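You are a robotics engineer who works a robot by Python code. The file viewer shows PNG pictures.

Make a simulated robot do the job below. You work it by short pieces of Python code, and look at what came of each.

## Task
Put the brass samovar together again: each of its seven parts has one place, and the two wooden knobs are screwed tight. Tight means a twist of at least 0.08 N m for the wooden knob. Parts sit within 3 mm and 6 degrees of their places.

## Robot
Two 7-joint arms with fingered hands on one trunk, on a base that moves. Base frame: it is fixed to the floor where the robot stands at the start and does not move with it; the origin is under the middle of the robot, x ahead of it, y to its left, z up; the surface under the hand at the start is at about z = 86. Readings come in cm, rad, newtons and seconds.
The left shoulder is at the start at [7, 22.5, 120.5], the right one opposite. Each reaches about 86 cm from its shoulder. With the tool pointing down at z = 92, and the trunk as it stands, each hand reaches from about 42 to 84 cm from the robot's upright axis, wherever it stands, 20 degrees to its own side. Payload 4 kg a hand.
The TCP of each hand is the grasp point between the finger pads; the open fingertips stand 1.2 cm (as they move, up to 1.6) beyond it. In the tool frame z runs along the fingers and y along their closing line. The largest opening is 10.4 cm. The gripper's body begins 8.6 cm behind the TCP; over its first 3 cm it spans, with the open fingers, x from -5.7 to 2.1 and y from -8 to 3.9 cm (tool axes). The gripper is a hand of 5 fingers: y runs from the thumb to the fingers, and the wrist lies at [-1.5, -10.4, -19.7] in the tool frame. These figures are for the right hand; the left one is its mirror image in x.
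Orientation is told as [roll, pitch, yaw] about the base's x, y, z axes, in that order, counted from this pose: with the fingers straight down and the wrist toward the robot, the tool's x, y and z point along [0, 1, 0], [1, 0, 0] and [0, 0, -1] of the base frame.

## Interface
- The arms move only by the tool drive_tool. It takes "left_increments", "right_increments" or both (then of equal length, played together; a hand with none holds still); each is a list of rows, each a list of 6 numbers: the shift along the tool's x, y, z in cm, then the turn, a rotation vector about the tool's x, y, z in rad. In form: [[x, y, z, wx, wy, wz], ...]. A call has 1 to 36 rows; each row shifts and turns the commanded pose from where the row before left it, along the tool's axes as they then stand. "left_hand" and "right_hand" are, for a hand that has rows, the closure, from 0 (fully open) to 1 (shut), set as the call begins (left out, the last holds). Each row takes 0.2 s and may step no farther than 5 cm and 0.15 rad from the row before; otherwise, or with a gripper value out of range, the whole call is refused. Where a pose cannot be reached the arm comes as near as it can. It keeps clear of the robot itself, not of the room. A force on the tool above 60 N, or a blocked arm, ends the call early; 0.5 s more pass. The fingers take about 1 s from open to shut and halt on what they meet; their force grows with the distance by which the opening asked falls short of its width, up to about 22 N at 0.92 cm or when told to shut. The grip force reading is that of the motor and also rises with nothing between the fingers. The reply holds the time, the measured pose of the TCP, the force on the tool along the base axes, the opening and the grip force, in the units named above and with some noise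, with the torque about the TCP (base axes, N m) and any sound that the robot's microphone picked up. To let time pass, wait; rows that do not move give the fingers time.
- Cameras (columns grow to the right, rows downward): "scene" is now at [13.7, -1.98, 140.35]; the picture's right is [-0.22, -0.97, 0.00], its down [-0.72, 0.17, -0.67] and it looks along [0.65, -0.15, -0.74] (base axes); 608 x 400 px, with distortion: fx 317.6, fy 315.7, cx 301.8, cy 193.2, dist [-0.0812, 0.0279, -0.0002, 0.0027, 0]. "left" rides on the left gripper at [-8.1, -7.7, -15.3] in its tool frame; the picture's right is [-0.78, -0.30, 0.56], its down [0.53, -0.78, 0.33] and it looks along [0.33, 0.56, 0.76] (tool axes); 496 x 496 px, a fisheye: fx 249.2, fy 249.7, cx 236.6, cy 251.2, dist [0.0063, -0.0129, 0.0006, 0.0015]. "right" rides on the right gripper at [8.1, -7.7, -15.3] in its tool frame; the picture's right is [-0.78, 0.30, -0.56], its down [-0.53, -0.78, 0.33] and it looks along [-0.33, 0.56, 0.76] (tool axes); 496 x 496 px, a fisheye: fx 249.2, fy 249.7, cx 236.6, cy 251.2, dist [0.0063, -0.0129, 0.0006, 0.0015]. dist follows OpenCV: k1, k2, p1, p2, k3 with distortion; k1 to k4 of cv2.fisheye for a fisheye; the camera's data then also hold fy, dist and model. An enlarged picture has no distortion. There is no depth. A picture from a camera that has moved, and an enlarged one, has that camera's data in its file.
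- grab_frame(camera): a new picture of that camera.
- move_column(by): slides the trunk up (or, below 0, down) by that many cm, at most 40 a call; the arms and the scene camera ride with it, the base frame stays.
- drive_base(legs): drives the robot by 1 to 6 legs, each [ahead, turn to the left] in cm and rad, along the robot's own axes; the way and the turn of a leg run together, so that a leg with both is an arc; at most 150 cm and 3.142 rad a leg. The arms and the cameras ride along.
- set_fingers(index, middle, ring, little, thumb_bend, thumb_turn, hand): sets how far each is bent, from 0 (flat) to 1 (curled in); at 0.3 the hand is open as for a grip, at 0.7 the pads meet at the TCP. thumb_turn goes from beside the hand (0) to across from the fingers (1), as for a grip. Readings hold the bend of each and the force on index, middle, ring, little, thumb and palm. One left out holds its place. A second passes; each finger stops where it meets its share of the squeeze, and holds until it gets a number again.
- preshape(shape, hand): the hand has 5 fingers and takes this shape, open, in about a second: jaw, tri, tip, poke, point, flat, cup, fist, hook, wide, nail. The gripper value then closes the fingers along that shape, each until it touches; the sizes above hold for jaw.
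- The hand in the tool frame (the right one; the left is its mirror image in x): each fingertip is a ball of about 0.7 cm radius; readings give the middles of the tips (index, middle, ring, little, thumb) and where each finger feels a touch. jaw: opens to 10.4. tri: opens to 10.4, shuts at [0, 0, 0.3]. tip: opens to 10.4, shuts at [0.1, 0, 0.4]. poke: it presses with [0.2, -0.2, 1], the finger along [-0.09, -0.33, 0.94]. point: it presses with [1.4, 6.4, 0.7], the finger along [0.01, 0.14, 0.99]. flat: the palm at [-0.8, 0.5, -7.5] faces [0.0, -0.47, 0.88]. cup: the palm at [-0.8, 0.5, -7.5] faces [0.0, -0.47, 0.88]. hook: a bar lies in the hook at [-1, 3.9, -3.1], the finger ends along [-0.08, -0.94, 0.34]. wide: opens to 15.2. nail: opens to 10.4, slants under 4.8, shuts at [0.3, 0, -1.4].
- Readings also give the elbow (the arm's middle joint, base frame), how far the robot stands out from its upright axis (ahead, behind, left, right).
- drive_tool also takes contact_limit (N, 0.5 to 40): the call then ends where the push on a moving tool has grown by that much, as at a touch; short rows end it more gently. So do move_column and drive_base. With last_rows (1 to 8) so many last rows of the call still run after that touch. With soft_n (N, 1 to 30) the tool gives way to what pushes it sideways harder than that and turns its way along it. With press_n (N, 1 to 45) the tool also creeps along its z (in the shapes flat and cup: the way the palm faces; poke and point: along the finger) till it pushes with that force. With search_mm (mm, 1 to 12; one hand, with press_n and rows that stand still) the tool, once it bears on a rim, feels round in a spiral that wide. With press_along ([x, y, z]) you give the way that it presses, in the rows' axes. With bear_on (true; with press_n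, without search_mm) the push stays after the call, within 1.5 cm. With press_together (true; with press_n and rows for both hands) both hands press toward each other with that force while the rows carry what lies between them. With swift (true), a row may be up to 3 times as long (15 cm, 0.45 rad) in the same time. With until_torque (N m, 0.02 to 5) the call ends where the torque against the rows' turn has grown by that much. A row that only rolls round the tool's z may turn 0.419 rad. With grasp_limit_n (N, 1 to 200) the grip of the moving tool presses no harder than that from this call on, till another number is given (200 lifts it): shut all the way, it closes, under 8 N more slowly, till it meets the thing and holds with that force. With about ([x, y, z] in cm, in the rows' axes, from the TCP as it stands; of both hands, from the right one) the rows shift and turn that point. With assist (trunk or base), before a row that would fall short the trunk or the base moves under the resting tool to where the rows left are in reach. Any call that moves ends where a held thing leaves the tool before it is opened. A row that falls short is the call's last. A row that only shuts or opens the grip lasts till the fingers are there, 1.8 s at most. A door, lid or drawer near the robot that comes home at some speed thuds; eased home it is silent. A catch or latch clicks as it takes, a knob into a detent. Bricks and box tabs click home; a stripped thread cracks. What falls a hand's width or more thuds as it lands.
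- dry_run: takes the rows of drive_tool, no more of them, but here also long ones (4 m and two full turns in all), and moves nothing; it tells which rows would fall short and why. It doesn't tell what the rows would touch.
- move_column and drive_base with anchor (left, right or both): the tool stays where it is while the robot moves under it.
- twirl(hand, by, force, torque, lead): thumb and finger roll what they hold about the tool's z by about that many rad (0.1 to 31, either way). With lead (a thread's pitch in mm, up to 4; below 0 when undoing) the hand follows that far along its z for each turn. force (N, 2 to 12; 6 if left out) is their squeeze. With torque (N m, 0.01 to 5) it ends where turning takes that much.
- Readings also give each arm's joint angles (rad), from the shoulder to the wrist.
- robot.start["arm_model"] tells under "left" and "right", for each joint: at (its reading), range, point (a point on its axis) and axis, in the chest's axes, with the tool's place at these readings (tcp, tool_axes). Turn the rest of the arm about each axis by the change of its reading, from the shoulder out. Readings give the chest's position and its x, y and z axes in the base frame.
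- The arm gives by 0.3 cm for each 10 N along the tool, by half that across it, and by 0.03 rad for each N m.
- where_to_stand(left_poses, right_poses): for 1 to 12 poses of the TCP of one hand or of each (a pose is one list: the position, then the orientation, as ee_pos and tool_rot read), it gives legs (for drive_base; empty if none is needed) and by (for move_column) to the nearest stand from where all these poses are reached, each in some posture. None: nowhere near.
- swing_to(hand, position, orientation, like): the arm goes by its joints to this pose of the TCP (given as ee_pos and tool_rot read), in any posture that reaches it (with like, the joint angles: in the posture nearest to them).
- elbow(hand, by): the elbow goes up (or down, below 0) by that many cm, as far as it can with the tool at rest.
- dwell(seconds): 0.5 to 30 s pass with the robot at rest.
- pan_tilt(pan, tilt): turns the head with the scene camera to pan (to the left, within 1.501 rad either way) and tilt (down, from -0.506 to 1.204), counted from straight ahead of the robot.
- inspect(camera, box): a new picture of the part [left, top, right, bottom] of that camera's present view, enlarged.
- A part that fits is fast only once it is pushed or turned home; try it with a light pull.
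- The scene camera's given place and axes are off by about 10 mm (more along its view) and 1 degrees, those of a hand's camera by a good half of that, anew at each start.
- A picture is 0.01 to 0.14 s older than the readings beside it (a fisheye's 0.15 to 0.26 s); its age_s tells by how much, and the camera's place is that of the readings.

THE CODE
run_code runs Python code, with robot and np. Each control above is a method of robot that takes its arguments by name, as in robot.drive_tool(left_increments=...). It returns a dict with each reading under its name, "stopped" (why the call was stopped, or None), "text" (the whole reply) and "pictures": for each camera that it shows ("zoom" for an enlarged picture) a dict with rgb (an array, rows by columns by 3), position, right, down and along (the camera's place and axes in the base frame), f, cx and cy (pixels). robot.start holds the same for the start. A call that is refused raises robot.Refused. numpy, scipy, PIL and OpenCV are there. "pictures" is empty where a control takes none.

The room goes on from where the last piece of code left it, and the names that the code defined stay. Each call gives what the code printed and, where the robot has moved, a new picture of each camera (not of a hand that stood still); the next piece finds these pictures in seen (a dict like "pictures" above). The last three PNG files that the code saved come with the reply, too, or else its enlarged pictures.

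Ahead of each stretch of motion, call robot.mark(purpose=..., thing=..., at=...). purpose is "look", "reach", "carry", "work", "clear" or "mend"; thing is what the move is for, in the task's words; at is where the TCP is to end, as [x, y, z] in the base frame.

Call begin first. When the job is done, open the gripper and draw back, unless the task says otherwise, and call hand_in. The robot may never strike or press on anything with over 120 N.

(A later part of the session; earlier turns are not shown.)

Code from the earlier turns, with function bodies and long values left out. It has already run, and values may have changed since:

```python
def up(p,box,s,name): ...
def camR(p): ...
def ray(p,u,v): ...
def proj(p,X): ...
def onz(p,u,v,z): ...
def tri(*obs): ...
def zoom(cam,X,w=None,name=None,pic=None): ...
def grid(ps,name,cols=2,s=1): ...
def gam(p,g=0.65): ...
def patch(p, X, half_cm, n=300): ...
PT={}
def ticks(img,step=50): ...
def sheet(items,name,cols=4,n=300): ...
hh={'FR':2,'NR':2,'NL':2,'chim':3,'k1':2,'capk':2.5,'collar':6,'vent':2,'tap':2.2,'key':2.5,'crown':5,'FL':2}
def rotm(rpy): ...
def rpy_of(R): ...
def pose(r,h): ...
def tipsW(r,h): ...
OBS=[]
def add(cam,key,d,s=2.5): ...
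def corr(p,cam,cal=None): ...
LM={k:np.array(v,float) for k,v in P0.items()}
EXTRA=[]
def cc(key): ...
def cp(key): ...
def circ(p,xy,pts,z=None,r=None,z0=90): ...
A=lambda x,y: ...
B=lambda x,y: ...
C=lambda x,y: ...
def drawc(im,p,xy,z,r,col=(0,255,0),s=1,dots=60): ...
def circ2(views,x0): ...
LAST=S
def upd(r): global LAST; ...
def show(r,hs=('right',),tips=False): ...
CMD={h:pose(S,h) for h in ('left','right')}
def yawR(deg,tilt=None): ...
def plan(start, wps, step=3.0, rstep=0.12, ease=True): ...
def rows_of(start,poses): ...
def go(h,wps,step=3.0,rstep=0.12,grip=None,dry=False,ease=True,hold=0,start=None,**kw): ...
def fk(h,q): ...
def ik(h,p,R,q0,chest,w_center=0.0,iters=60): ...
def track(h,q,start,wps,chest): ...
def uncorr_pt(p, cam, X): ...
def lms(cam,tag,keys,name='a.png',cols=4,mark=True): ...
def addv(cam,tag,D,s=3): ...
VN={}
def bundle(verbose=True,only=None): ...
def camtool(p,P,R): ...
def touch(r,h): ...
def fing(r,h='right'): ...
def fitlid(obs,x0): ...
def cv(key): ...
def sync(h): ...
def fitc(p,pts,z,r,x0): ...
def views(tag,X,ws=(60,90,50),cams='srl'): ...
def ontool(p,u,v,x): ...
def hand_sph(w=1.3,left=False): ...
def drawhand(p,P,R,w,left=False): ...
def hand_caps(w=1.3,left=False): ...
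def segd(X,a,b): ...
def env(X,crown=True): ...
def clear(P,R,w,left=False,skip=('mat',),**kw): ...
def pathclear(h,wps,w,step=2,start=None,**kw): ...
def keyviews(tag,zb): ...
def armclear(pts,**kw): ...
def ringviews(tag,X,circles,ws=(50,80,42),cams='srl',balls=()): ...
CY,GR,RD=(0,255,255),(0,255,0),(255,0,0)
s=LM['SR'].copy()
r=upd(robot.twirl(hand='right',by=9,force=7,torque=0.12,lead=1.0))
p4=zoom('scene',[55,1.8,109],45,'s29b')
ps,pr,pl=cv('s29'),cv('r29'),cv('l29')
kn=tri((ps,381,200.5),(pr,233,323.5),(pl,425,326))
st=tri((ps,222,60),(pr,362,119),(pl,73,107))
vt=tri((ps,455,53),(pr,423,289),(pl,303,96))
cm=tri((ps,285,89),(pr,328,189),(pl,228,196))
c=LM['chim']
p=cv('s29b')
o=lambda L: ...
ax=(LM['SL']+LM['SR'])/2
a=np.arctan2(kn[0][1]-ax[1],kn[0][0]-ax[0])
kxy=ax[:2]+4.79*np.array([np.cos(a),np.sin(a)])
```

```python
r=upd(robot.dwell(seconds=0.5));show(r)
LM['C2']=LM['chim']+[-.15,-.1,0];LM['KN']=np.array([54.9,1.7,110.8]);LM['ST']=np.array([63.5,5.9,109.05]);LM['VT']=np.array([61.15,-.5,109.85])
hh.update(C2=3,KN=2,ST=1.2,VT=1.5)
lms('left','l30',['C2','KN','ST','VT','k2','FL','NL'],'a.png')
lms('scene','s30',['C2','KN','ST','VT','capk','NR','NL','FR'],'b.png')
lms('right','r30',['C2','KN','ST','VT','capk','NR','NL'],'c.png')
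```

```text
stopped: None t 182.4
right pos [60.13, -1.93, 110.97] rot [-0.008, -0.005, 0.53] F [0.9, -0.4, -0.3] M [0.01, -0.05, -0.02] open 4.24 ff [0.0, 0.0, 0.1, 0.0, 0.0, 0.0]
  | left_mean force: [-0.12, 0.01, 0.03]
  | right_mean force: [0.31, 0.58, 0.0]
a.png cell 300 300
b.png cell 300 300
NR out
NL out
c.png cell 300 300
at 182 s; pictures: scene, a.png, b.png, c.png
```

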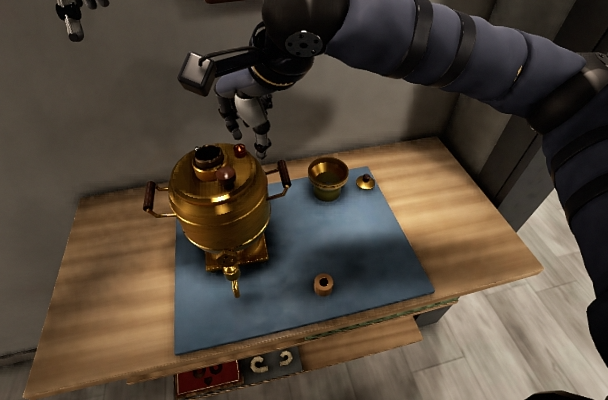

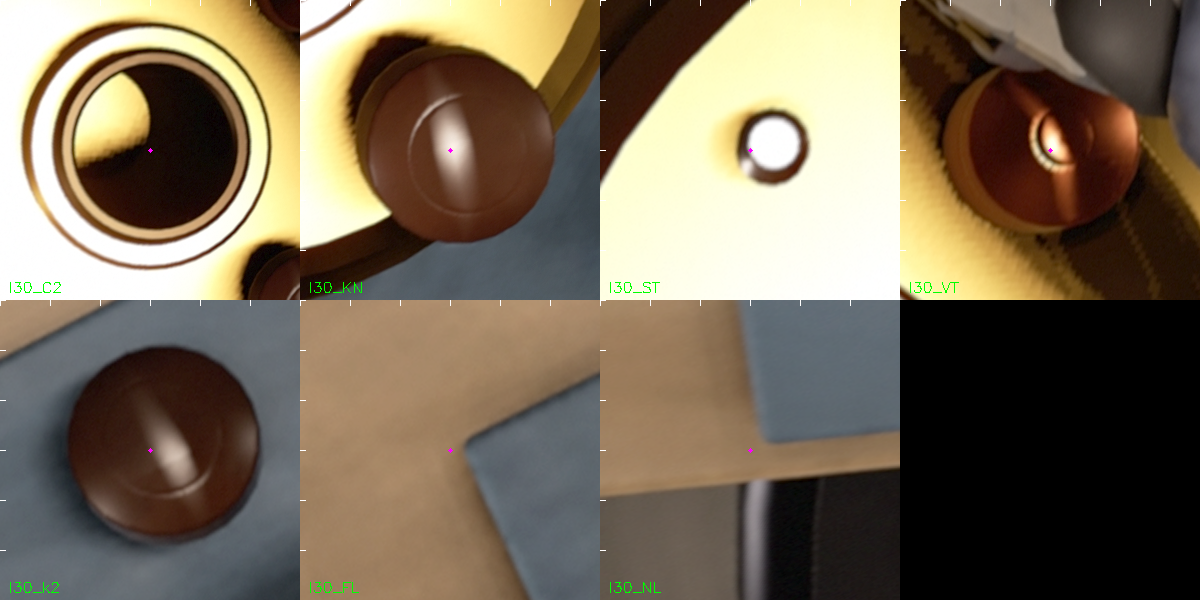

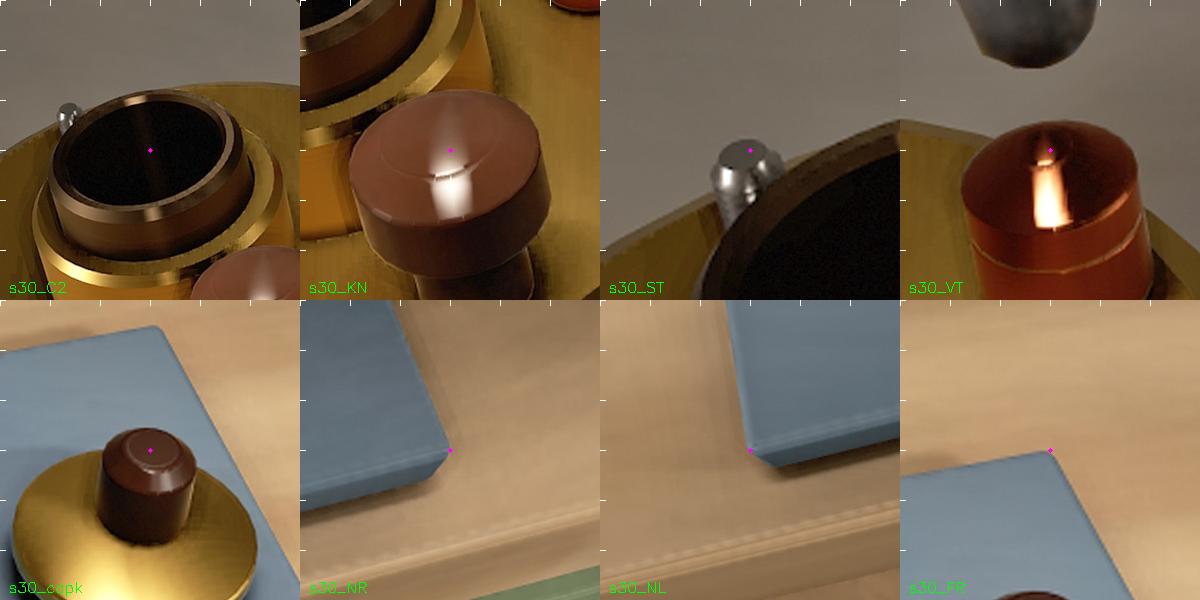

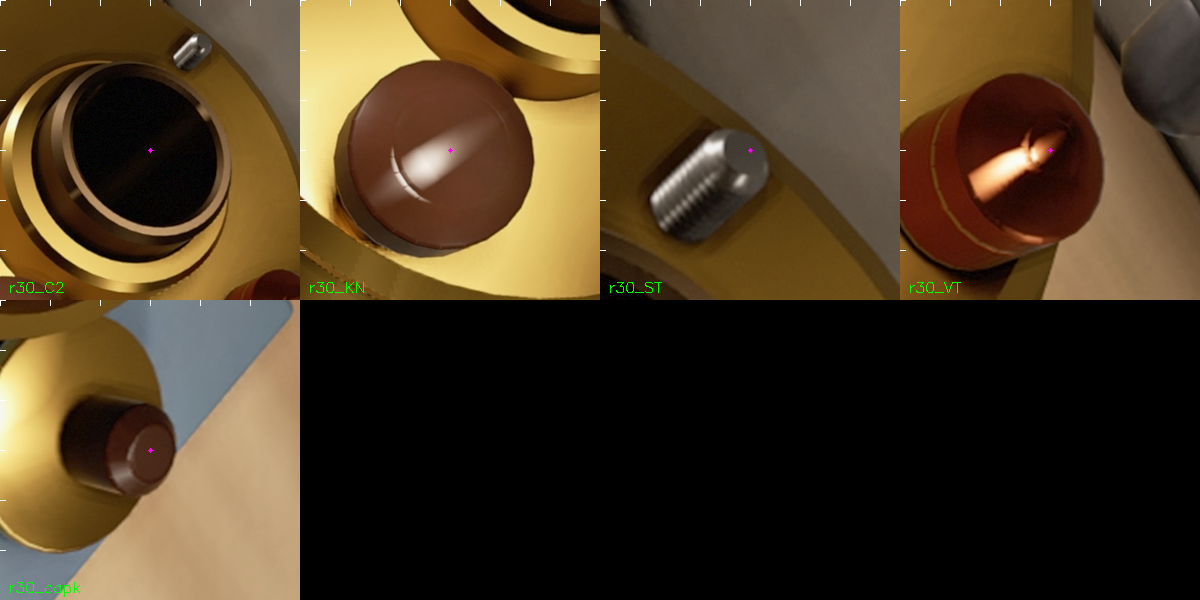

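```python
addv('left','l30',dict(C2=(155,146),KN=(161,149),ST=(174,141),VT=(161,136),k2=(164,141),FL=(163,144),NL=(164,143)),2.5)
addv('scene','s30',dict(C2=(146,150),KN=(145,157),ST=(142,155),VT=(145,147),capk=(149,149),NR=(151,150),NL=(151,147),FR=(150,149)),2.5)
addv('right','r30',dict(C2=(143,150),KN=(142,155),ST=(143,152),VT=(145,145),capk=(150,153)),3)
EXTRA.append(lambda lm:np.r_[(lm['C2'][2]-lm['chim'][2])/.02,(lm['ST'][2]-lm['SL'][2])/.03])
bundle(only=['chim','C2','KN','ST','VT','SL','SR','k2'])
print(VN['l30'],VN['s30'],VN['r30'])
LM_chim0=LM['chim'].copy()
ax=(LM['KN']+LM['ST'])/2;print('axis',ax,np.linalg.norm((LM['KN']-LM['ST'])[:2])/2,np.degrees(np.arctan2(*(LM['KN']-ax)[1::-1])))
qr=np.array(LAST['right_joint angles']);ch=np.array(LAST['chest position'])
for ya in (55,45,35,0,-35,-45,-55):
    P=np.array([59.3,-.92,110.65]);R=yawR(ya)
    q,e,m,pts=track('right',qr,pose(LAST,'right'),[(P,R)],ch)
    print(ya,'err %.1f mg %.2f'%(e,m),q,pts[3],'pinched',clear(P,R,1.8)['body'],'open',clear(P,R,2.4)['body'])
```

```text
rms 0.52
fix [-1.39 -0.77  0.03 -0.3   0.34 -0.29 -2.18 -0.48  0.08  0.56  0.71 -0.62  0.28  0.27 -1.17 -1.49 -0.1   0.39  0.43  0.41 -0.08 -0.03  0.05  0.18]
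scene [-0.11  0.38  0.3 ] [-0.53 -0.45  0.61]
right [-0.06 -0.23 -0.27] [-0.11 -0.11 -0.02]
left [-0.55 -0.08  0.42] [-0.1   0.09  0.33]
chim [ 59.37   3.86 110.97] [0.06 0.05 0.07]
k2 [71.2   6.81 89.83] [0.08 0.06 0.09]
SL [ 59.37   8.61 109.07] [0.06 0.05 0.07]
SR [ 59.24  -0.97 109.07] [0.06 0.04 0.07]
C2 [ 59.19   3.81 110.97] [0.07 0.05 0.07]
KN [ 54.83   1.72 110.75] [0.06 0.05 0.08]
ST [ 63.45   5.9  109.06] [0.07 0.05 0.07]
VT [ 61.2   -0.47 109.84] [0.06 0.05 0.08]
[-0.06  0.05  0.01 -0.   -0.    0.  ] [ 0.02 -0.01  0.   -0.   -0.    0.  ] [ 0.03 -0.    0.01  0.    0.    0.  ]
axis [ 59.14   3.81 109.91] 4.790296379497867 -154.1330918252741
55 err 0.0 mg 0.55 [ 1.62  0.58 -1.32  1.9   1.46 -1.21  0.39] [ 45.52 -39.02 122.58] pinched (0.19, [0.0, 1.8, 0.4]) open (-0.1, [0.0, 2.4, 0.4])
45 err 0.0 mg 0.55 [ 1.6   0.57 -1.3   1.94  1.34 -1.29  0.62] [ 45.84 -38.49 122.26] pinched (0.43, [0.0, 1.8, 0.4]) open (0.23, [0.0, 2.4, 0.4])
35 err 0.0 mg 0.54 [ 1.6   0.54 -1.3   1.97  1.24 -1.39  0.83] [ 46.28 -37.65 122.29] pinched (0.71, [0.0, 1.8, 0.4]) open (0.61, [0.0, 2.4, 0.4])
0 err 0.0 mg 0.50 [ 1.93  0.4  -1.64  1.97  1.26 -1.51  1.59] [ 46.23 -33.34 131.64] pinched (1.5, [0.0, -1.8, 0.3]) open (1.5, [0.0, -2.4, 0.3])
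-35 err 0.0 mg 0.45 [ 2.21  0.14 -1.94  1.79  1.6  -1.56  2.14] [ 43.93 -25.18 139.72] pinched (0.67, [0.0, -1.8, 0.3]) open (0.59, [0.0, -2.4, 0.3])
-45 err 0.0 mg 0.42 [ 2.23  0.07 -1.99  1.72  1.7  -1.59  2.25] [ 43.5  -23.03 140.5 ] pinched (0.39, [0.0, -1.8, 0.3]) open (0.2, [0.0, -2.4, 0.3])
-55 err 0.0 mg 0.38 [ 2.25  0.01 -2.03  1.64  1.81 -1.63  2.35] [ 43.2  -21.08 140.87] pinched (0.14, [0.0, -1.8, 0.3]) open (-0.13, [0.0, -2.4, 0.3])
at 182 s; pictures: none, as the robot has not moved
```

```python
OBS_keep=True
LM['chim_old']=LM['chim'].copy();CH=LM['C2'].copy();AX=np.array([59.16,3.81])
_env=env
def env(X,crown=True):
    sv=LM['chim'];LM['chim']=CH
    try: return _env(X,crown)
    finally: LM['chim']=sv
sync('right')
kn=LM['KN'].copy();P1=np.array([kn[0],kn[1],110.62])
wps=[([59.6,-1.7,113.2],yawR(22)),([55.3,1.3,113.4],yawR(-18)),([kn[0],kn[1],112],yawR(-24)),(P1,yawR(-24))]
print(pathclear('right',wps,2.4));_=go('right',wps,step=1.5,dry=True)
robot.mark(purpose='mend',thing='wooden knob',at=[float(a) for a in P1])
r=go('right',wps[:3],step=1.5,grip=0.68,hold=2);show(r);fing(r);print(tipsW(r,'right')[[0,4]].mean(0),P1)
```

```text
{'body': (0.46, [0.0, 2.4, 0.4], [54.8, 1.7, 110.6])}
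12 rows; every row is in reach
right fingertips at the last pose, as now bent (base frame): [[57.4, 0.6, 110.3], [54.1, 1.0, 115.4], [53.2, -0.3, 116.2], [52.6, -1.3, 116.9], [52.2, 2.8, 110.4]]
stopped: None t 185.1
right pos [54.8, 1.66, 112.16] rot [-0.002, -0.002, -0.421] F [0.0, 0.6, 1.0] M [0.03, -0.02, -0.01] open 3.23 ff [0.1, 0.1, 0.0, 0.0, 0.0, 0.0]
  | left_mean force: [0.11, 0.08, 0.06]
  | right_mean force: [-0.13, 0.31, -0.2]
  | right joints allow a turn about the tool's z of: [1.571, -4.538]
   tips [[-0.04, 2.43, 0.43], [-0.84, -0.42, -4.73], [0.01, -2.44, 0.25]] ff [0.1, 0.1, 0.0, 0.0, 0.0, 0.0] touch None meanF [-0.13, 0.31, -0.2] M [0.03, -0.02, -0.01]
[ 54.79   1.65 111.82] [ 54.83   1.72 110.62]
at 185 s; pictures: scene, right
```

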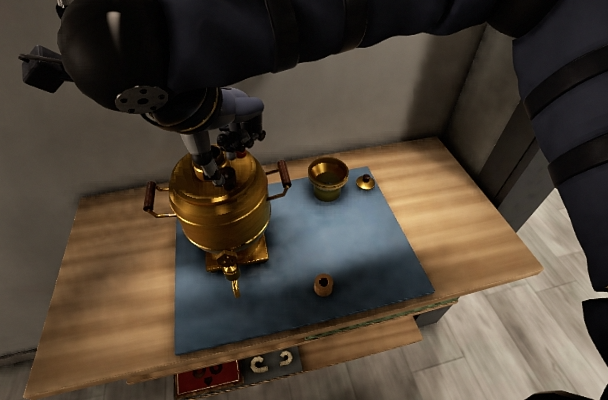

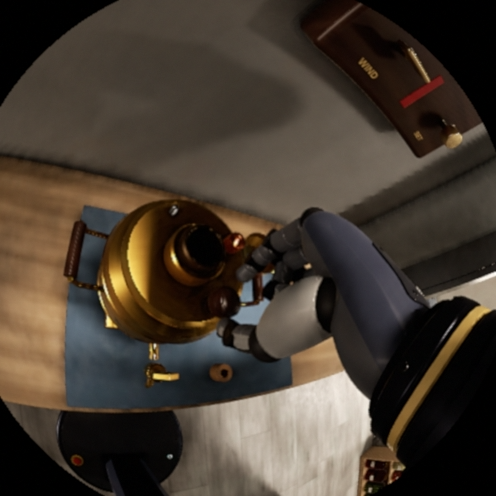

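```python
P1c=P1+[0.02,0.04,-0.05]
r=go('right',[(P1c,None)],step=.5,hold=1,contact_limit=3);show(r)
r=go('right',[(P1c,None)],grip=1.0,grasp_limit_n=10,hold=5);show(r);fing(r)
V=ringviews('31',kn-[0,0,.6],[(kn,kn[2],1.3,CY)],ws=(55,100,42),cams='sr')
```

```text
stopped: None t 186.2
right pos [54.92, 1.87, 110.59] rot [-0.002, -0.002, -0.419] F [0.1, 0.5, -0.3] M [0.0, 0.01, 0.0] open 3.23 ff [0.0, 0.1, 0.0, 0.0, 0.0, 0.0]
  | right joints allow a turn about the tool's z of: [1.571, -4.538]
stopped: None t 188.2
right pos [54.85, 1.86, 110.66] rot [-0.001, -0.002, -0.415] F [-0.6, 0.1, -0.1] M [0.02, 0.01, 0.01] open 2.32 ff [8.9, 0.1, 0.0, 0.0, 8.9, 0.1]
  | left_mean force: [-0.02, 0.09, -0.1]
  | right_mean force: [-0.1, 0.09, -0.03]
  | right_touch: [[0.04, 1.21, 0.32], -, -, -, [-0.01, -1.28, 0.31]]
  | right joints allow a turn about the tool's z of: [1.571, -4.538]
   tips [[0.0, 1.77, 0.26], [-0.87, -0.23, -5.58], [-0.04, -1.75, 0.33]] ff [8.9, 0.1, 0.0, 0.0, 8.9, 0.1] touch [[0.04, 1.21, 0.32], None, None, None, [-0.01, -1.28, 0.31]] meanF [-0.1, 0.09, -0.03] M [0.02, 0.01, 0.01]
a.png cell 608 496
at 188 s; pictures: scene, right, a.png
```

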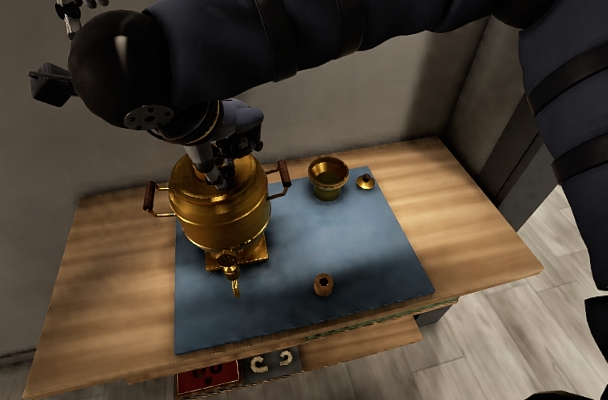

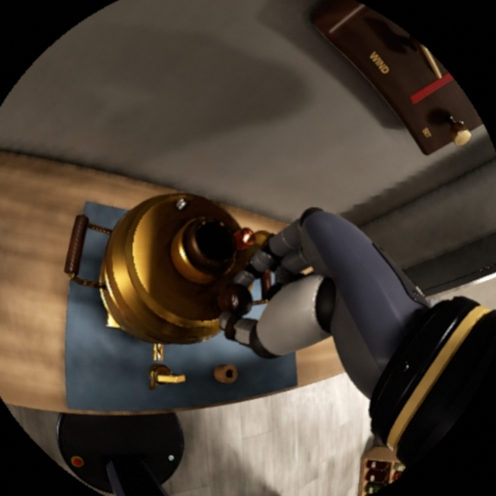

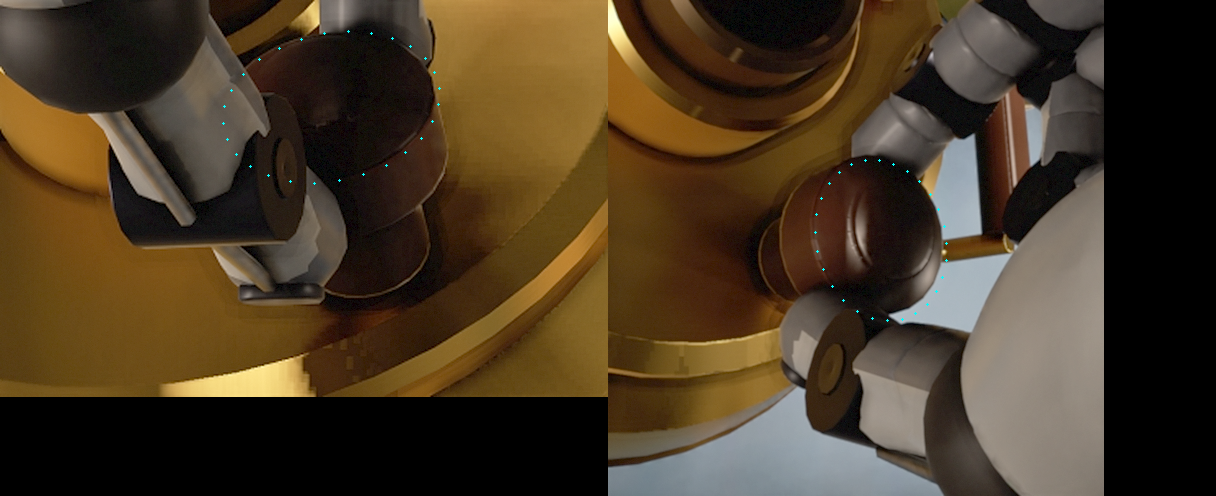

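```python
def go_poses(h,ps,grip=None,pre=0,hold=0,**kw):
    rows=[[0.]*6]*pre+rows_of(CMD[h],ps)+[[0.]*6]*hold
    a={h+'_increments':rows}
    if grip is not None: a[h+'_hand']=float(grip)
    r=upd(robot.drive_tool(**a,**kw))
    CMD[h]=pose(r,h) if (r['stopped'] or 'press_n' in kw) else ps[-1]
    return r
def sm(n):
    s=np.linspace(0,1,n+1)[1:];return 0.5*s+0.5*(3*s**2-2*s**3)
a0=np.arctan2(P1c[1]-AX[1],P1c[0]-AX[0]);r0=np.linalg.norm(P1c[:2]-AX);a1=np.radians(-90)
ps=[(np.r_[AX+(r0+(4.79-r0)*t)*np.array([np.cos(a0+(a1-a0)*t),np.sin(a0+(a1-a0)*t)]),P1c[2]-0.02*t],yawR(-24-11*t)) for t in sm(12)]
r=go_poses('right',ps,hold=2,contact_limit=5);show(r);fing(r)
SRn=np.r_[AX+[0,-4.79],110.75]
V=ringviews('32',SRn-[0,0,1.2],[(SRn,110.75,1.3,CY),(SRn,107.99,.8,GR)],ws=(55,100,42),cams='sr')
```

```text
stopped: None t 191.2
right pos [58.94, -1.05, 110.69] rot [-0.005, 0.004, -0.602] F [-1.6, 1.4, -0.2] M [-0.02, -0.03, 0.03] open 2.22 ff [7.7, 0.0, 0.1, 0.0, 9.4, 0.1]
  | left_mean force: [0.09, 0.18, -0.14]
  | right_mean force: [-0.9, 0.89, 0.19]
  | right_touch: [[-0.02, 1.1, 0.36], -, -, -, [-0.05, -1.4, 0.26]]
  | right joints allow a turn about the tool's z of: [1.571, -4.538]
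   tips [[0.13, 1.65, 0.27], [-0.76, -0.2, -5.86], [-0.09, -1.88, 0.32]] ff [7.7, 0.0, 0.1, 0.0, 9.4, 0.1] touch [[-0.02, 1.1, 0.36], None, None, None, [-0.05, -1.4, 0.26]] meanF [-0.9, 0.89, 0.19] M [-0.02, -0.03, 0.03]
a.png cell 608 496
at 191 s; pictures: scene, right, a.png
```

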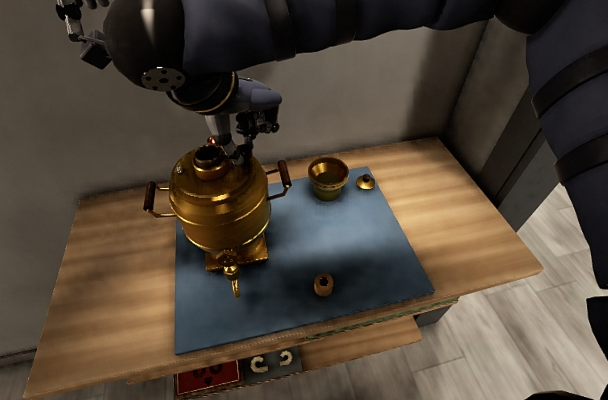

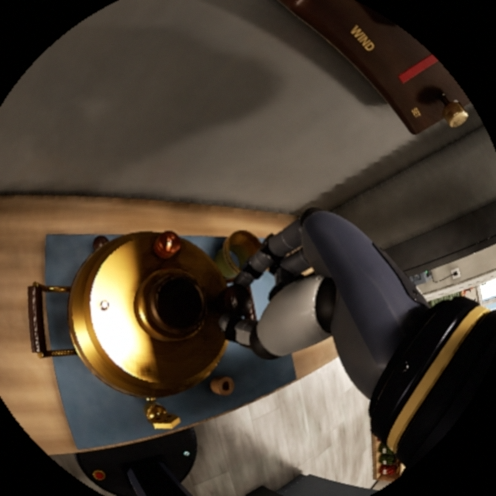

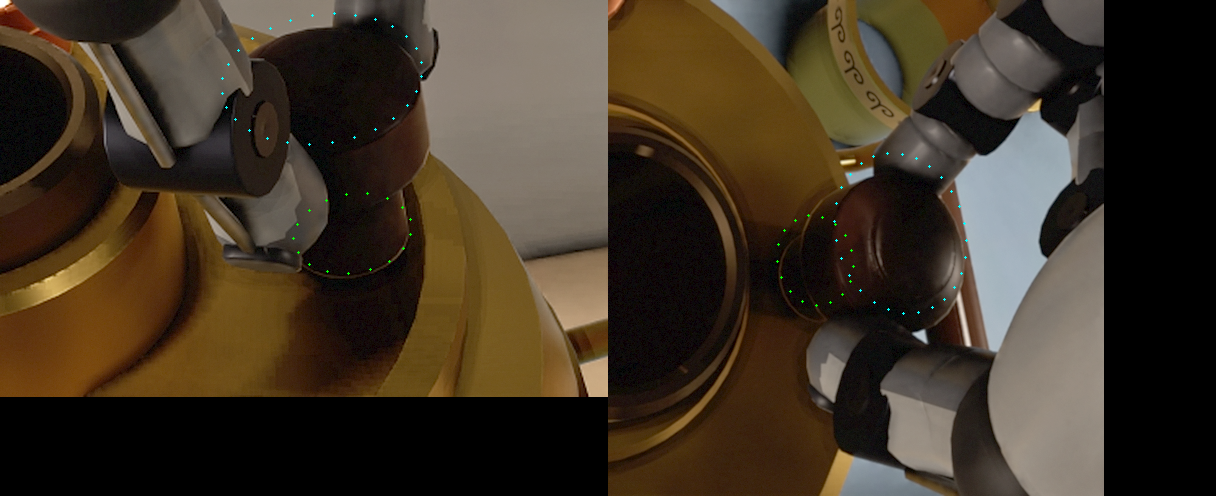

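```python
def yaw_now(h): return np.degrees(rpy_of(CMD[h][1])[2])
def turn_to(h,P,y1,dstep,grip=None,pre=0,hold=0,**kw):
    y0=yaw_now(h);P0_=CMD[h][0].copy();n=max(2,int(np.ceil(np.radians(abs(y1-y0))/dstep)))
    ps=[(P0_+(np.array(P)-P0_)*t,yawR(y0+(y1-y0)*t)) for t in sm(n)]
    return go_poses(h,ps,grip,pre,hold,**kw)
def brief(r,h):
    t=r.get(h+'_touch') or [None]*5
    print('  t',r['clock'],'stop',r['stopped'] and r['stopped'][:90],'| pos',r[h+'_ee_pos'],'yaw %.0f'%np.degrees(r[h+'_tool_rot'][2]),'F',r.get(h+'_mean force') or r[h+'_wrist_force'],'Mz',r[h+'_moment'][2],'ff',r[h+'_finger forces'][0],r[h+'_finger forces'][4],'tips',r[h+'_fingertips'][0],r[h+'_fingertips'][4],'touch',t[0],t[4],[l for l in r['text'].split('\n') if 'heard' in l])
robot.mark(purpose='work',thing='wooden knob',at=[59.15,-0.97,110.55])
PK1=np.array([58.92,-0.97,110.55])
r=turn_to('right',PK1,45,0.115,grip=0.68,pre=2,hold=1);brief(r,'right')
r=go_poses('right',[CMD['right']],grip=1.0,hold=4,grasp_limit_n=10);brief(r,'right')
V=ringviews('33',SRn-[0,0,1.2],[(PK1,110.7,1.3,CY),(PK1,107.99,.8,GR)],ws=(55,100,42),cams='sr')
```

```text
t 195.6 stop None | pos [59.09, -0.87, 110.78] yaw 45 F [0.5, 0.0, -0.8] Mz -0.03 ff 0.1 0.1 tips [-0.03, 2.36, 0.36] [0.02, -2.51, 0.33] touch None None []
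  t 197.5 stop None | pos [59.09, -0.91, 110.74] yaw 45 F [0.21, -0.25, -0.12] Mz -0.02 ff 8.7 8.7 tips [0.13, 1.69, 0.41] [0.03, -1.83, 0.34] touch [0.1, 1.26, 0.4] [0.11, -1.29, 0.21] []
a.png cell 608 496
at 197 s; pictures: scene, right, a.png
```

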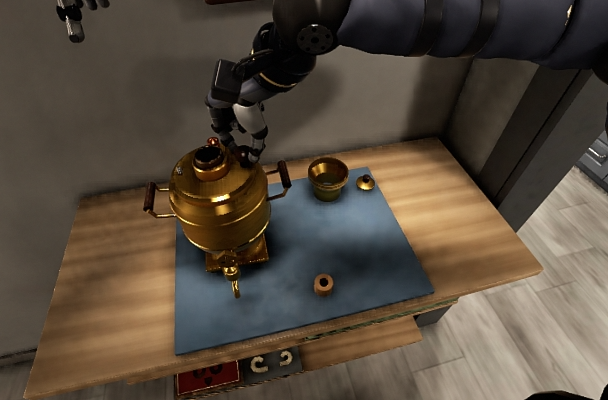

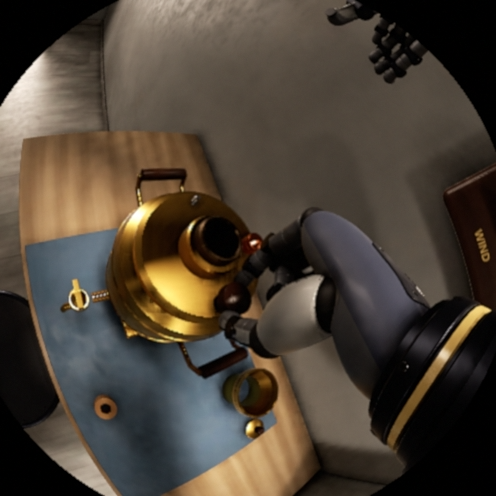

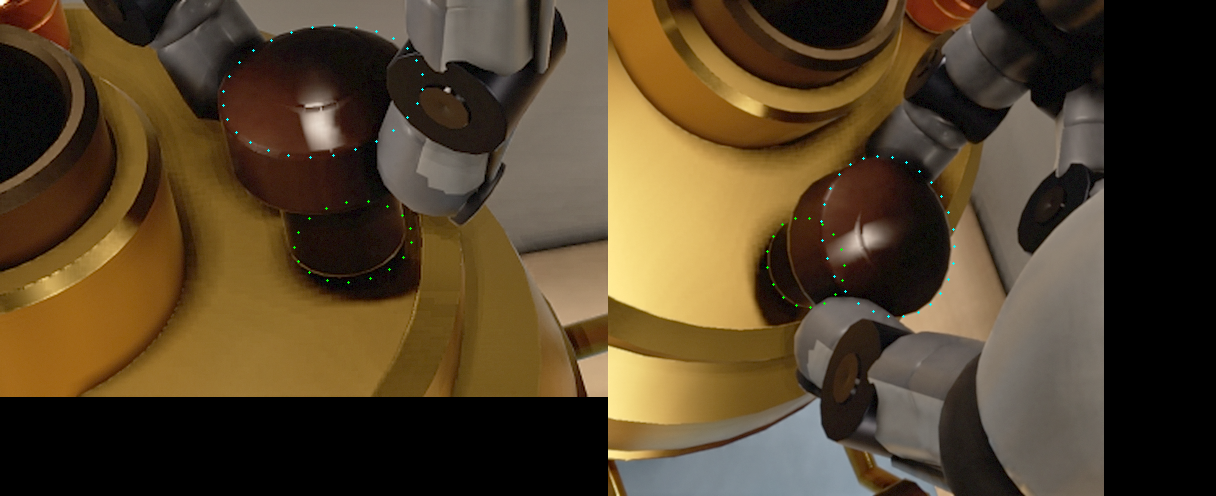

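```python
PK1=np.array([58.95,-0.98,110.42])
r=turn_to('right',PK1,-35,0.1,hold=1,until_torque=0.11);brief(r,'right')
V=ringviews('34',SRn-[0,0,1.2],[(PK1,110.7,1.3,CY),(PK1,107.99,.8,GR)],ws=(55,100,42),cams='sr')
```

```text
t 200.6 stop None | pos [58.79, -1.01, 110.57] yaw -35 F [-1.2, 0.2, 2.0] Mz 0.05 ff 8.7 9.2 tips [0.03, 1.67, 0.39] [0.02, -1.77, 0.2] touch [0.05, 1.32, 0.42] [-0.04, -1.36, 0.21] []
a.png cell 608 496
at 201 s; pictures: scene, right, a.png
```

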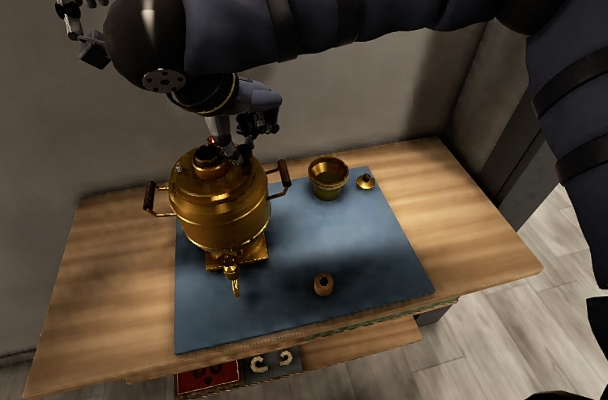

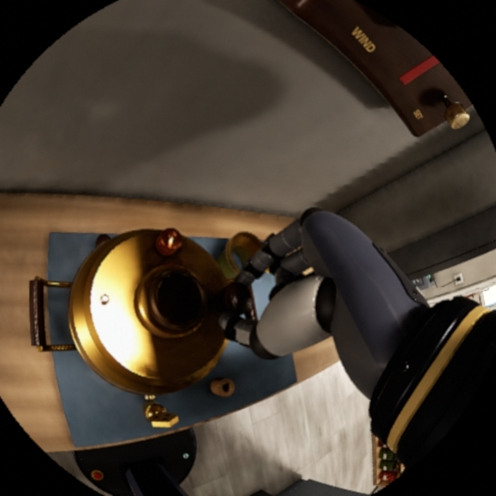

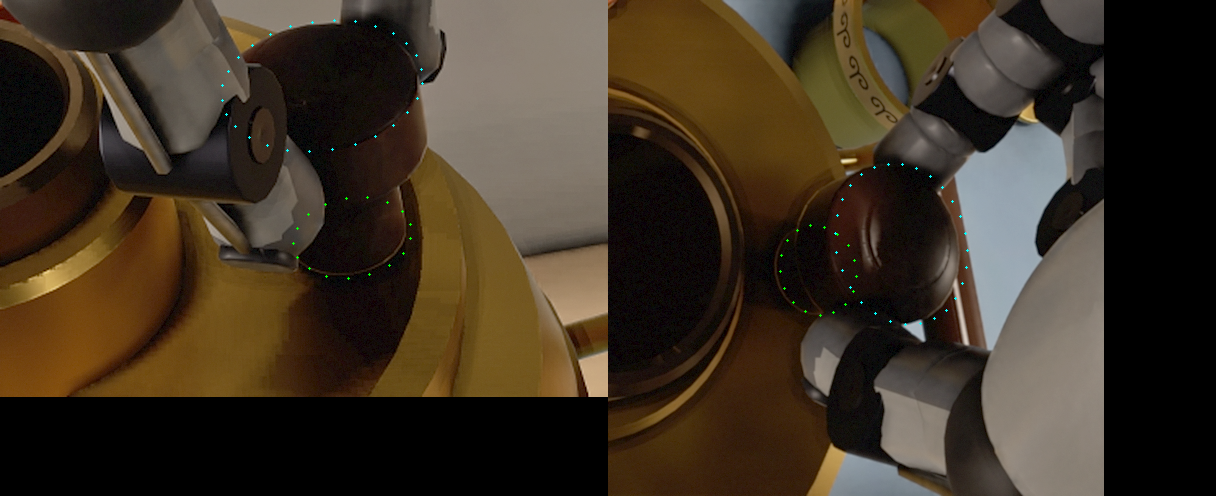

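```python
def strokes(h,P,y_hi,y_lo,n,tq=0.11,force=10):
    for i in range(n):
        r=turn_to(h,P,y_hi,0.115,grip=0.68,pre=2)
        if r['stopped']: brief(r,h);return r,'odd'
        r=go_poses(h,[CMD[h]],grip=1.0,hold=3,grasp_limit_n=force);brief(r,h)
        f=r[h+'_finger forces'];t=r.get(h+'_touch')
        if min(f[0],f[4])<3 or not t or t[0] is None or t[4] is None or abs(t[0][0])>.45 or abs(t[4][0])>.45: return r,'grip?'
        r=turn_to(h,np.array(P)-[0,0,.02],y_lo,0.1,until_torque=tq);brief(r,h)
        if r['stopped']: return r,'stop'
        f=r[h+'_finger forces']
        if min(f[0],f[4])<3: return r,'lost?'
        P=np.array(P)-[0,0,.02]
    return r,'more'
PK1=np.array([58.98,-0.97,110.42])
r,why=strokes('right',PK1,45,-35,3);print(why)
V=ringviews('35',SRn-[0,0,1.2],[(PK1,110.61,1.3,CY),(PK1,107.99,.8,GR)],ws=(55,100,42),cams='sr')
```

```text
t 206.6 stop None | pos [58.98, -1.03, 110.43] yaw 45 F [-0.09, 0.32, 0.1] Mz -0.03 ff 8.8 8.6 tips [-0.02, 1.58, 0.41] [0.02, -1.8, 0.29] touch [0.05, 1.23, 0.43] [0.02, -1.3, 0.24] []
  t 210.0 stop None | pos [58.92, -0.92, 110.62] yaw -35 F [-0.9, -1.1, 0.5] Mz 0.03 ff 9.0 9.2 tips [-0.02, 1.58, 0.41] [-0.04, -1.89, 0.31] touch [0.04, 1.15, 0.38] [-0.05, -1.3, 0.28] []
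  t 216.4 stop None | pos [58.9, -0.98, 110.53] yaw 45 F [0.34, 0.06, 0.28] Mz -0.04 ff 5.4 4.8 tips [0.06, 1.75, 0.39] [-0.02, -1.9, 0.36] touch [0.04, 1.27, 0.37] [0.09, -1.31, 0.27] []
  t 219.6 stop None | pos [58.9, -1.07, 110.47] yaw -35 F [-2.3, -3.0, 1.0] Mz 0.0 ff 8.6 9.7 tips [-0.04, 1.55, 0.4] [-0.03, -1.83, 0.29] touch [0.13, 1.16, 0.42] [0.12, -1.31, 0.26] []
  t 225.7 stop None | pos [59.08, -0.95, 110.38] yaw 45 F [0.2, 0.19, 0.04] Mz -0.02 ff 8.9 8.7 tips [0.03, 1.72, 0.37] [0.07, -1.76, 0.25] touch [0.09, 1.34, 0.35] [-0.05, -1.22, 0.3] []
  t 228.8 stop None | pos [59.08, -0.94, 110.36] yaw -35 F [-0.5, 0.0, -0.6] Mz 0.01 ff 8.9 8.8 tips [0.13, 1.71, 0.42] [0.07, -1.76, 0.25] touch [0.06, 1.28, 0.4] [0.01, -1.23, 0.23] []
more
a.png cell 608 496
at 229 s; pictures: scene, right, a.png
```

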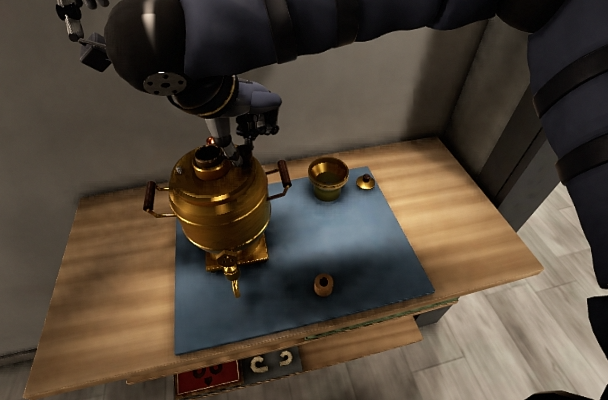

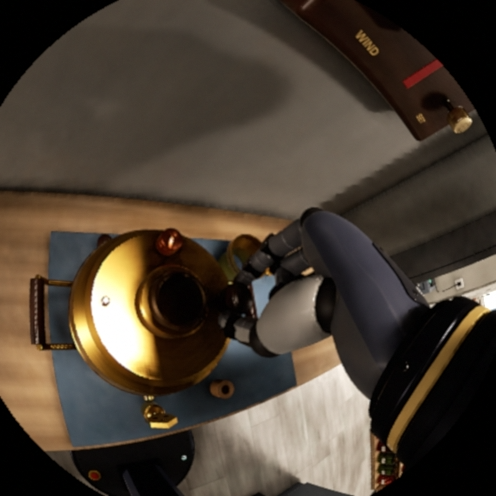

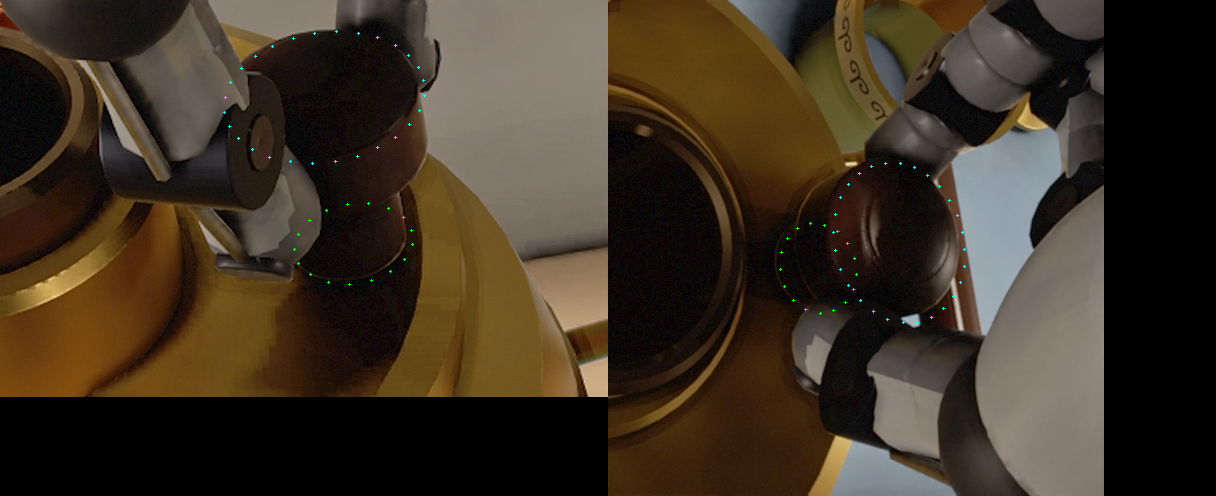

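```python
def gam2(p,g=0.45): return gam(p,g)
LM['KN2']=np.array([59.05,-.97,110.65]);LM['ST2']=np.array([59.27,8.6,109.06]);LM['VT2']=np.array([63.95,3.7,109.84])
hh.update(KN2=2,ST2=1.2,VT2=1.5)
_g=gam
gam=lambda p,g=.65:_g(p,min(g,.5))
lms('scene','s36',['C2','KN2','ST2','VT2'],'a.png');lms('right','r36',['C2','KN2','ST2','VT2'],'b.png');lms('left','l36',['C2','KN2','ST2','VT2'],'c.png')
gam=_g
```

```text
a.png cell 300 300
b.png cell 300 300
c.png cell 300 300
at 229 s; pictures: a.png, b.png, c.png
```

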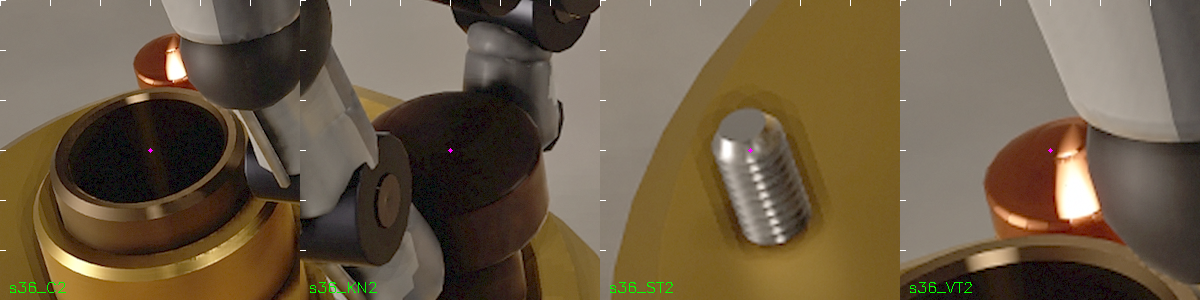

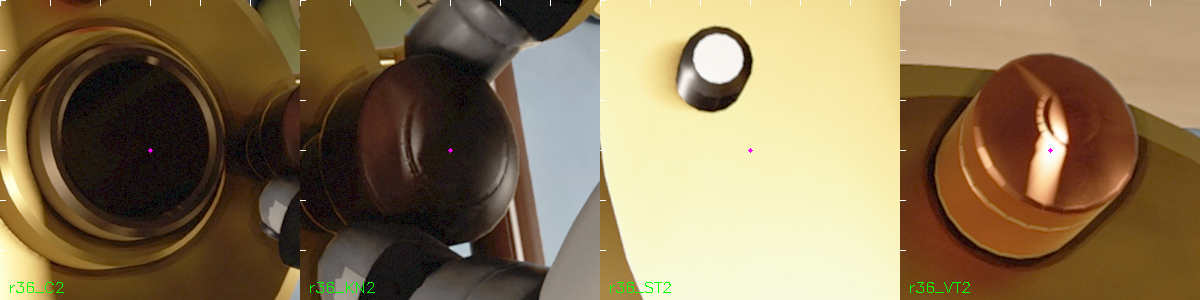

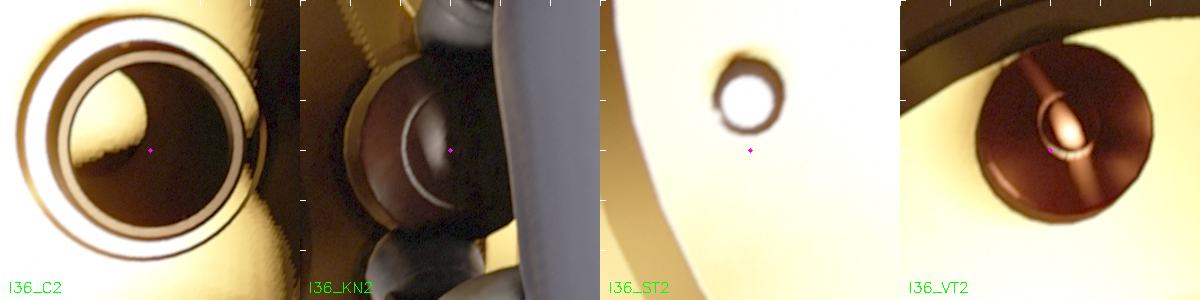

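```python
LM['C3']=LM['C2'].copy()
for t in ('s36','r36','l36'): PT[t+'_C3']=PT[t+'_C2']
addv('scene','s36',dict(C3=(147,149),KN2=(147,155),ST2=(142,125),VT2=(170,141)),2.5)
addv('right','r36',dict(C3=(135,142),KN2=(138,147),ST2=(119,57),VT2=(165,119)),3)
addv('left','l36',dict(C3=(151,145),KN2=(151,146),ST2=(147,101),VT2=(166,125)),2.5)
EXTRA.append(lambda lm:np.r_[(lm['C3'][2]-lm['chim'][2])/.02,(lm['ST2'][2]-lm['SL'][2])/.03,(np.linalg.norm((lm['KN2']-lm['ST2'])[:2])-9.58)/.03])
bundle(only=['C2','C3','KN','KN2','ST','ST2','VT','VT2'])
print('axis',(LM['KN2']+LM['ST2'])/2,np.degrees(np.arctan2(*(LM['KN2']-LM['ST2'])[1::-1])))
```

```text
rms 0.64
  big r36 ST2 [6.15 0.6 ]
fix [-1.51 -1.09 -0.18 -0.34  0.38  0.09 -1.99  0.06  0.14  0.5   0.85 -0.67  0.03  0.1  -1.42 -1.65 -0.22  0.07  0.22  0.37 -0.2   0.08  0.17  0.32]
scene [-0.15  0.38  0.37] [-0.52 -0.4   0.62]
right [-0.04 -0.2  -0.22] [-0.11 -0.1  -0.04]
left [-0.56 -0.1   0.47] [-0.04  0.1   0.38]
C2 [ 59.24   3.79 110.92] [0.06 0.05 0.07]
KN [ 54.88   1.71 110.7 ] [0.06 0.05 0.08]
ST [ 63.51   5.88 109.01] [0.06 0.05 0.07]
VT [ 61.25  -0.49 109.79] [0.06 0.04 0.07]
KN2 [ 59.12  -0.94 110.56] [0.07 0.06 0.08]
ST2 [ 59.78   8.62 109.  ] [0.07 0.06 0.07]
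VT2 [ 64.19   3.47 109.8 ] [0.07 0.06 0.08]
C3 [ 59.34   3.86 110.92] [0.07 0.07 0.07]
axis [ 59.45   3.84 109.78] -93.94529955654188
at 229 s; pictures: none, as the robot has not moved
```

```python
OBS[:]=[o for o in OBS if o[1]['tag']!='r36'];bundle(verbose=False);print(LM['KN2'],LM['VT2'],LM['C3'],LM['ST2'])
PK1=np.array([59.08,-0.95,110.36])
r,why=strokes('right',PK1,45,-35,2);print(why)
```

```text
[ 59.01  -0.96 110.59] [ 64.05   3.48 109.81] [ 59.21   3.81 110.97] [ 59.58   8.6  109.06]
  t 235.0 stop None | pos [59.02, -1.04, 110.5] yaw 45 F [0.19, 0.12, 0.17] Mz 0.02 ff 9.1 9.1 tips [0.01, 1.74, 0.35] [0.01, -1.87, 0.33] touch [-0.02, 1.3, 0.44] [0.17, -1.34, 0.32] []
  t 238.2 stop None | pos [58.95, -1.02, 110.4] yaw -35 F [-0.8, 1.0, -0.1] Mz 0.03 ff 8.6 9.4 tips [0.01, 1.74, 0.35] [0.01, -1.87, 0.33] touch [0.05, 1.24, 0.41] [-0.01, -1.33, 0.25] []
  t 244.1 stop None | pos [58.95, -0.97, 110.4] yaw 45 F [0.04, -0.31, 0.14] Mz -0.03 ff 8.4 9.0 tips [0.02, 1.72, 0.35] [-0.02, -1.79, 0.29] touch [0.07, 1.36, 0.29] [0.15, -1.24, 0.24] []
  t 247.4 stop None | pos [58.98, -0.91, 110.4] yaw -34 F [-0.8, -0.7, -0.2] Mz 0.02 ff 8.2 8.8 tips [0.02, 1.72, 0.35] [-0.02, -1.79, 0.29] touch [0.07, 1.25, 0.3] [0.09, -1.18, 0.32] []
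more
at 247 s; pictures: scene, right
```

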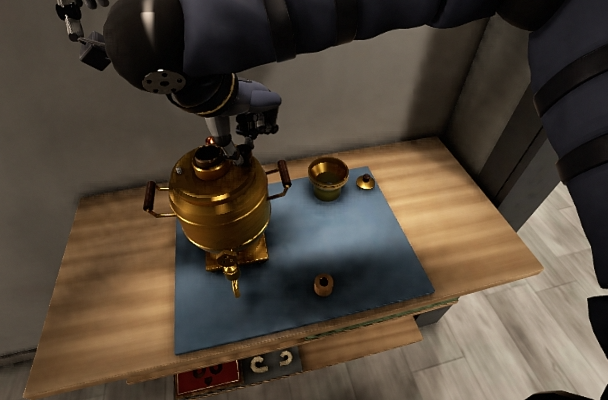

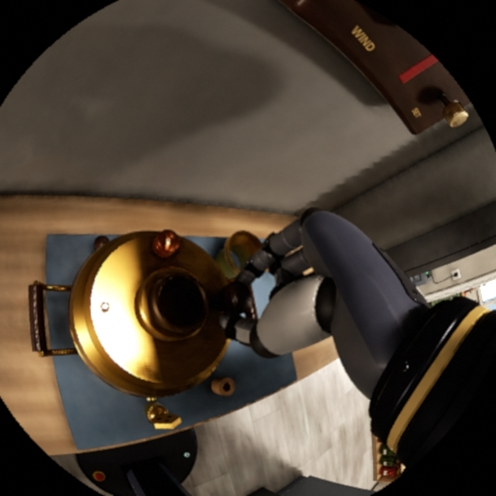

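```python
r=upd(robot.dwell(seconds=0.6));brief(r,'right')
a1=zoom('scene',[58.5,-1.5,108.3],42,'s37a');b1=zoom('right',[59,-1,109],70,'r37a')
P_=CMD['right'][0].copy()
r=go('right',[(P_+[0,0,.35],None)],step=.12,ease=False,hold=4,contact_limit=4);brief(r,'right')
a2=zoom('scene',[58.5,-1.5,108.3],42,'s37b');b2=zoom('right',[59,-1,109],70,'r37b')
grid([gam(a1,.45),gam(a2,.45),gam(b1,.45),gam(b2,.45)],'a.png',2)
```

```text
t 248.0 stop None | pos [58.97, -0.91, 110.37] yaw -34 F [-0.27, -0.3, 0.18] Mz 0.0 ff 8.5 8.6 tips [0.02, 1.72, 0.35] [-0.02, -1.79, 0.29] touch [0.13, 1.42, 0.22] [0.0, -1.16, 0.3] []
  t 249.5 stop None | pos [59.05, -0.9, 110.75] yaw -35 F [-0.36, -0.19, -1.44] Mz 0.01 ff 8.2 8.8 tips [0.02, 1.72, 0.35] [-0.02, -1.79, 0.29] touch [0.11, 1.3, 0.28] [0.05, -1.23, 0.17] []
a.png cell 608 496
at 250 s; pictures: scene, a.png
```

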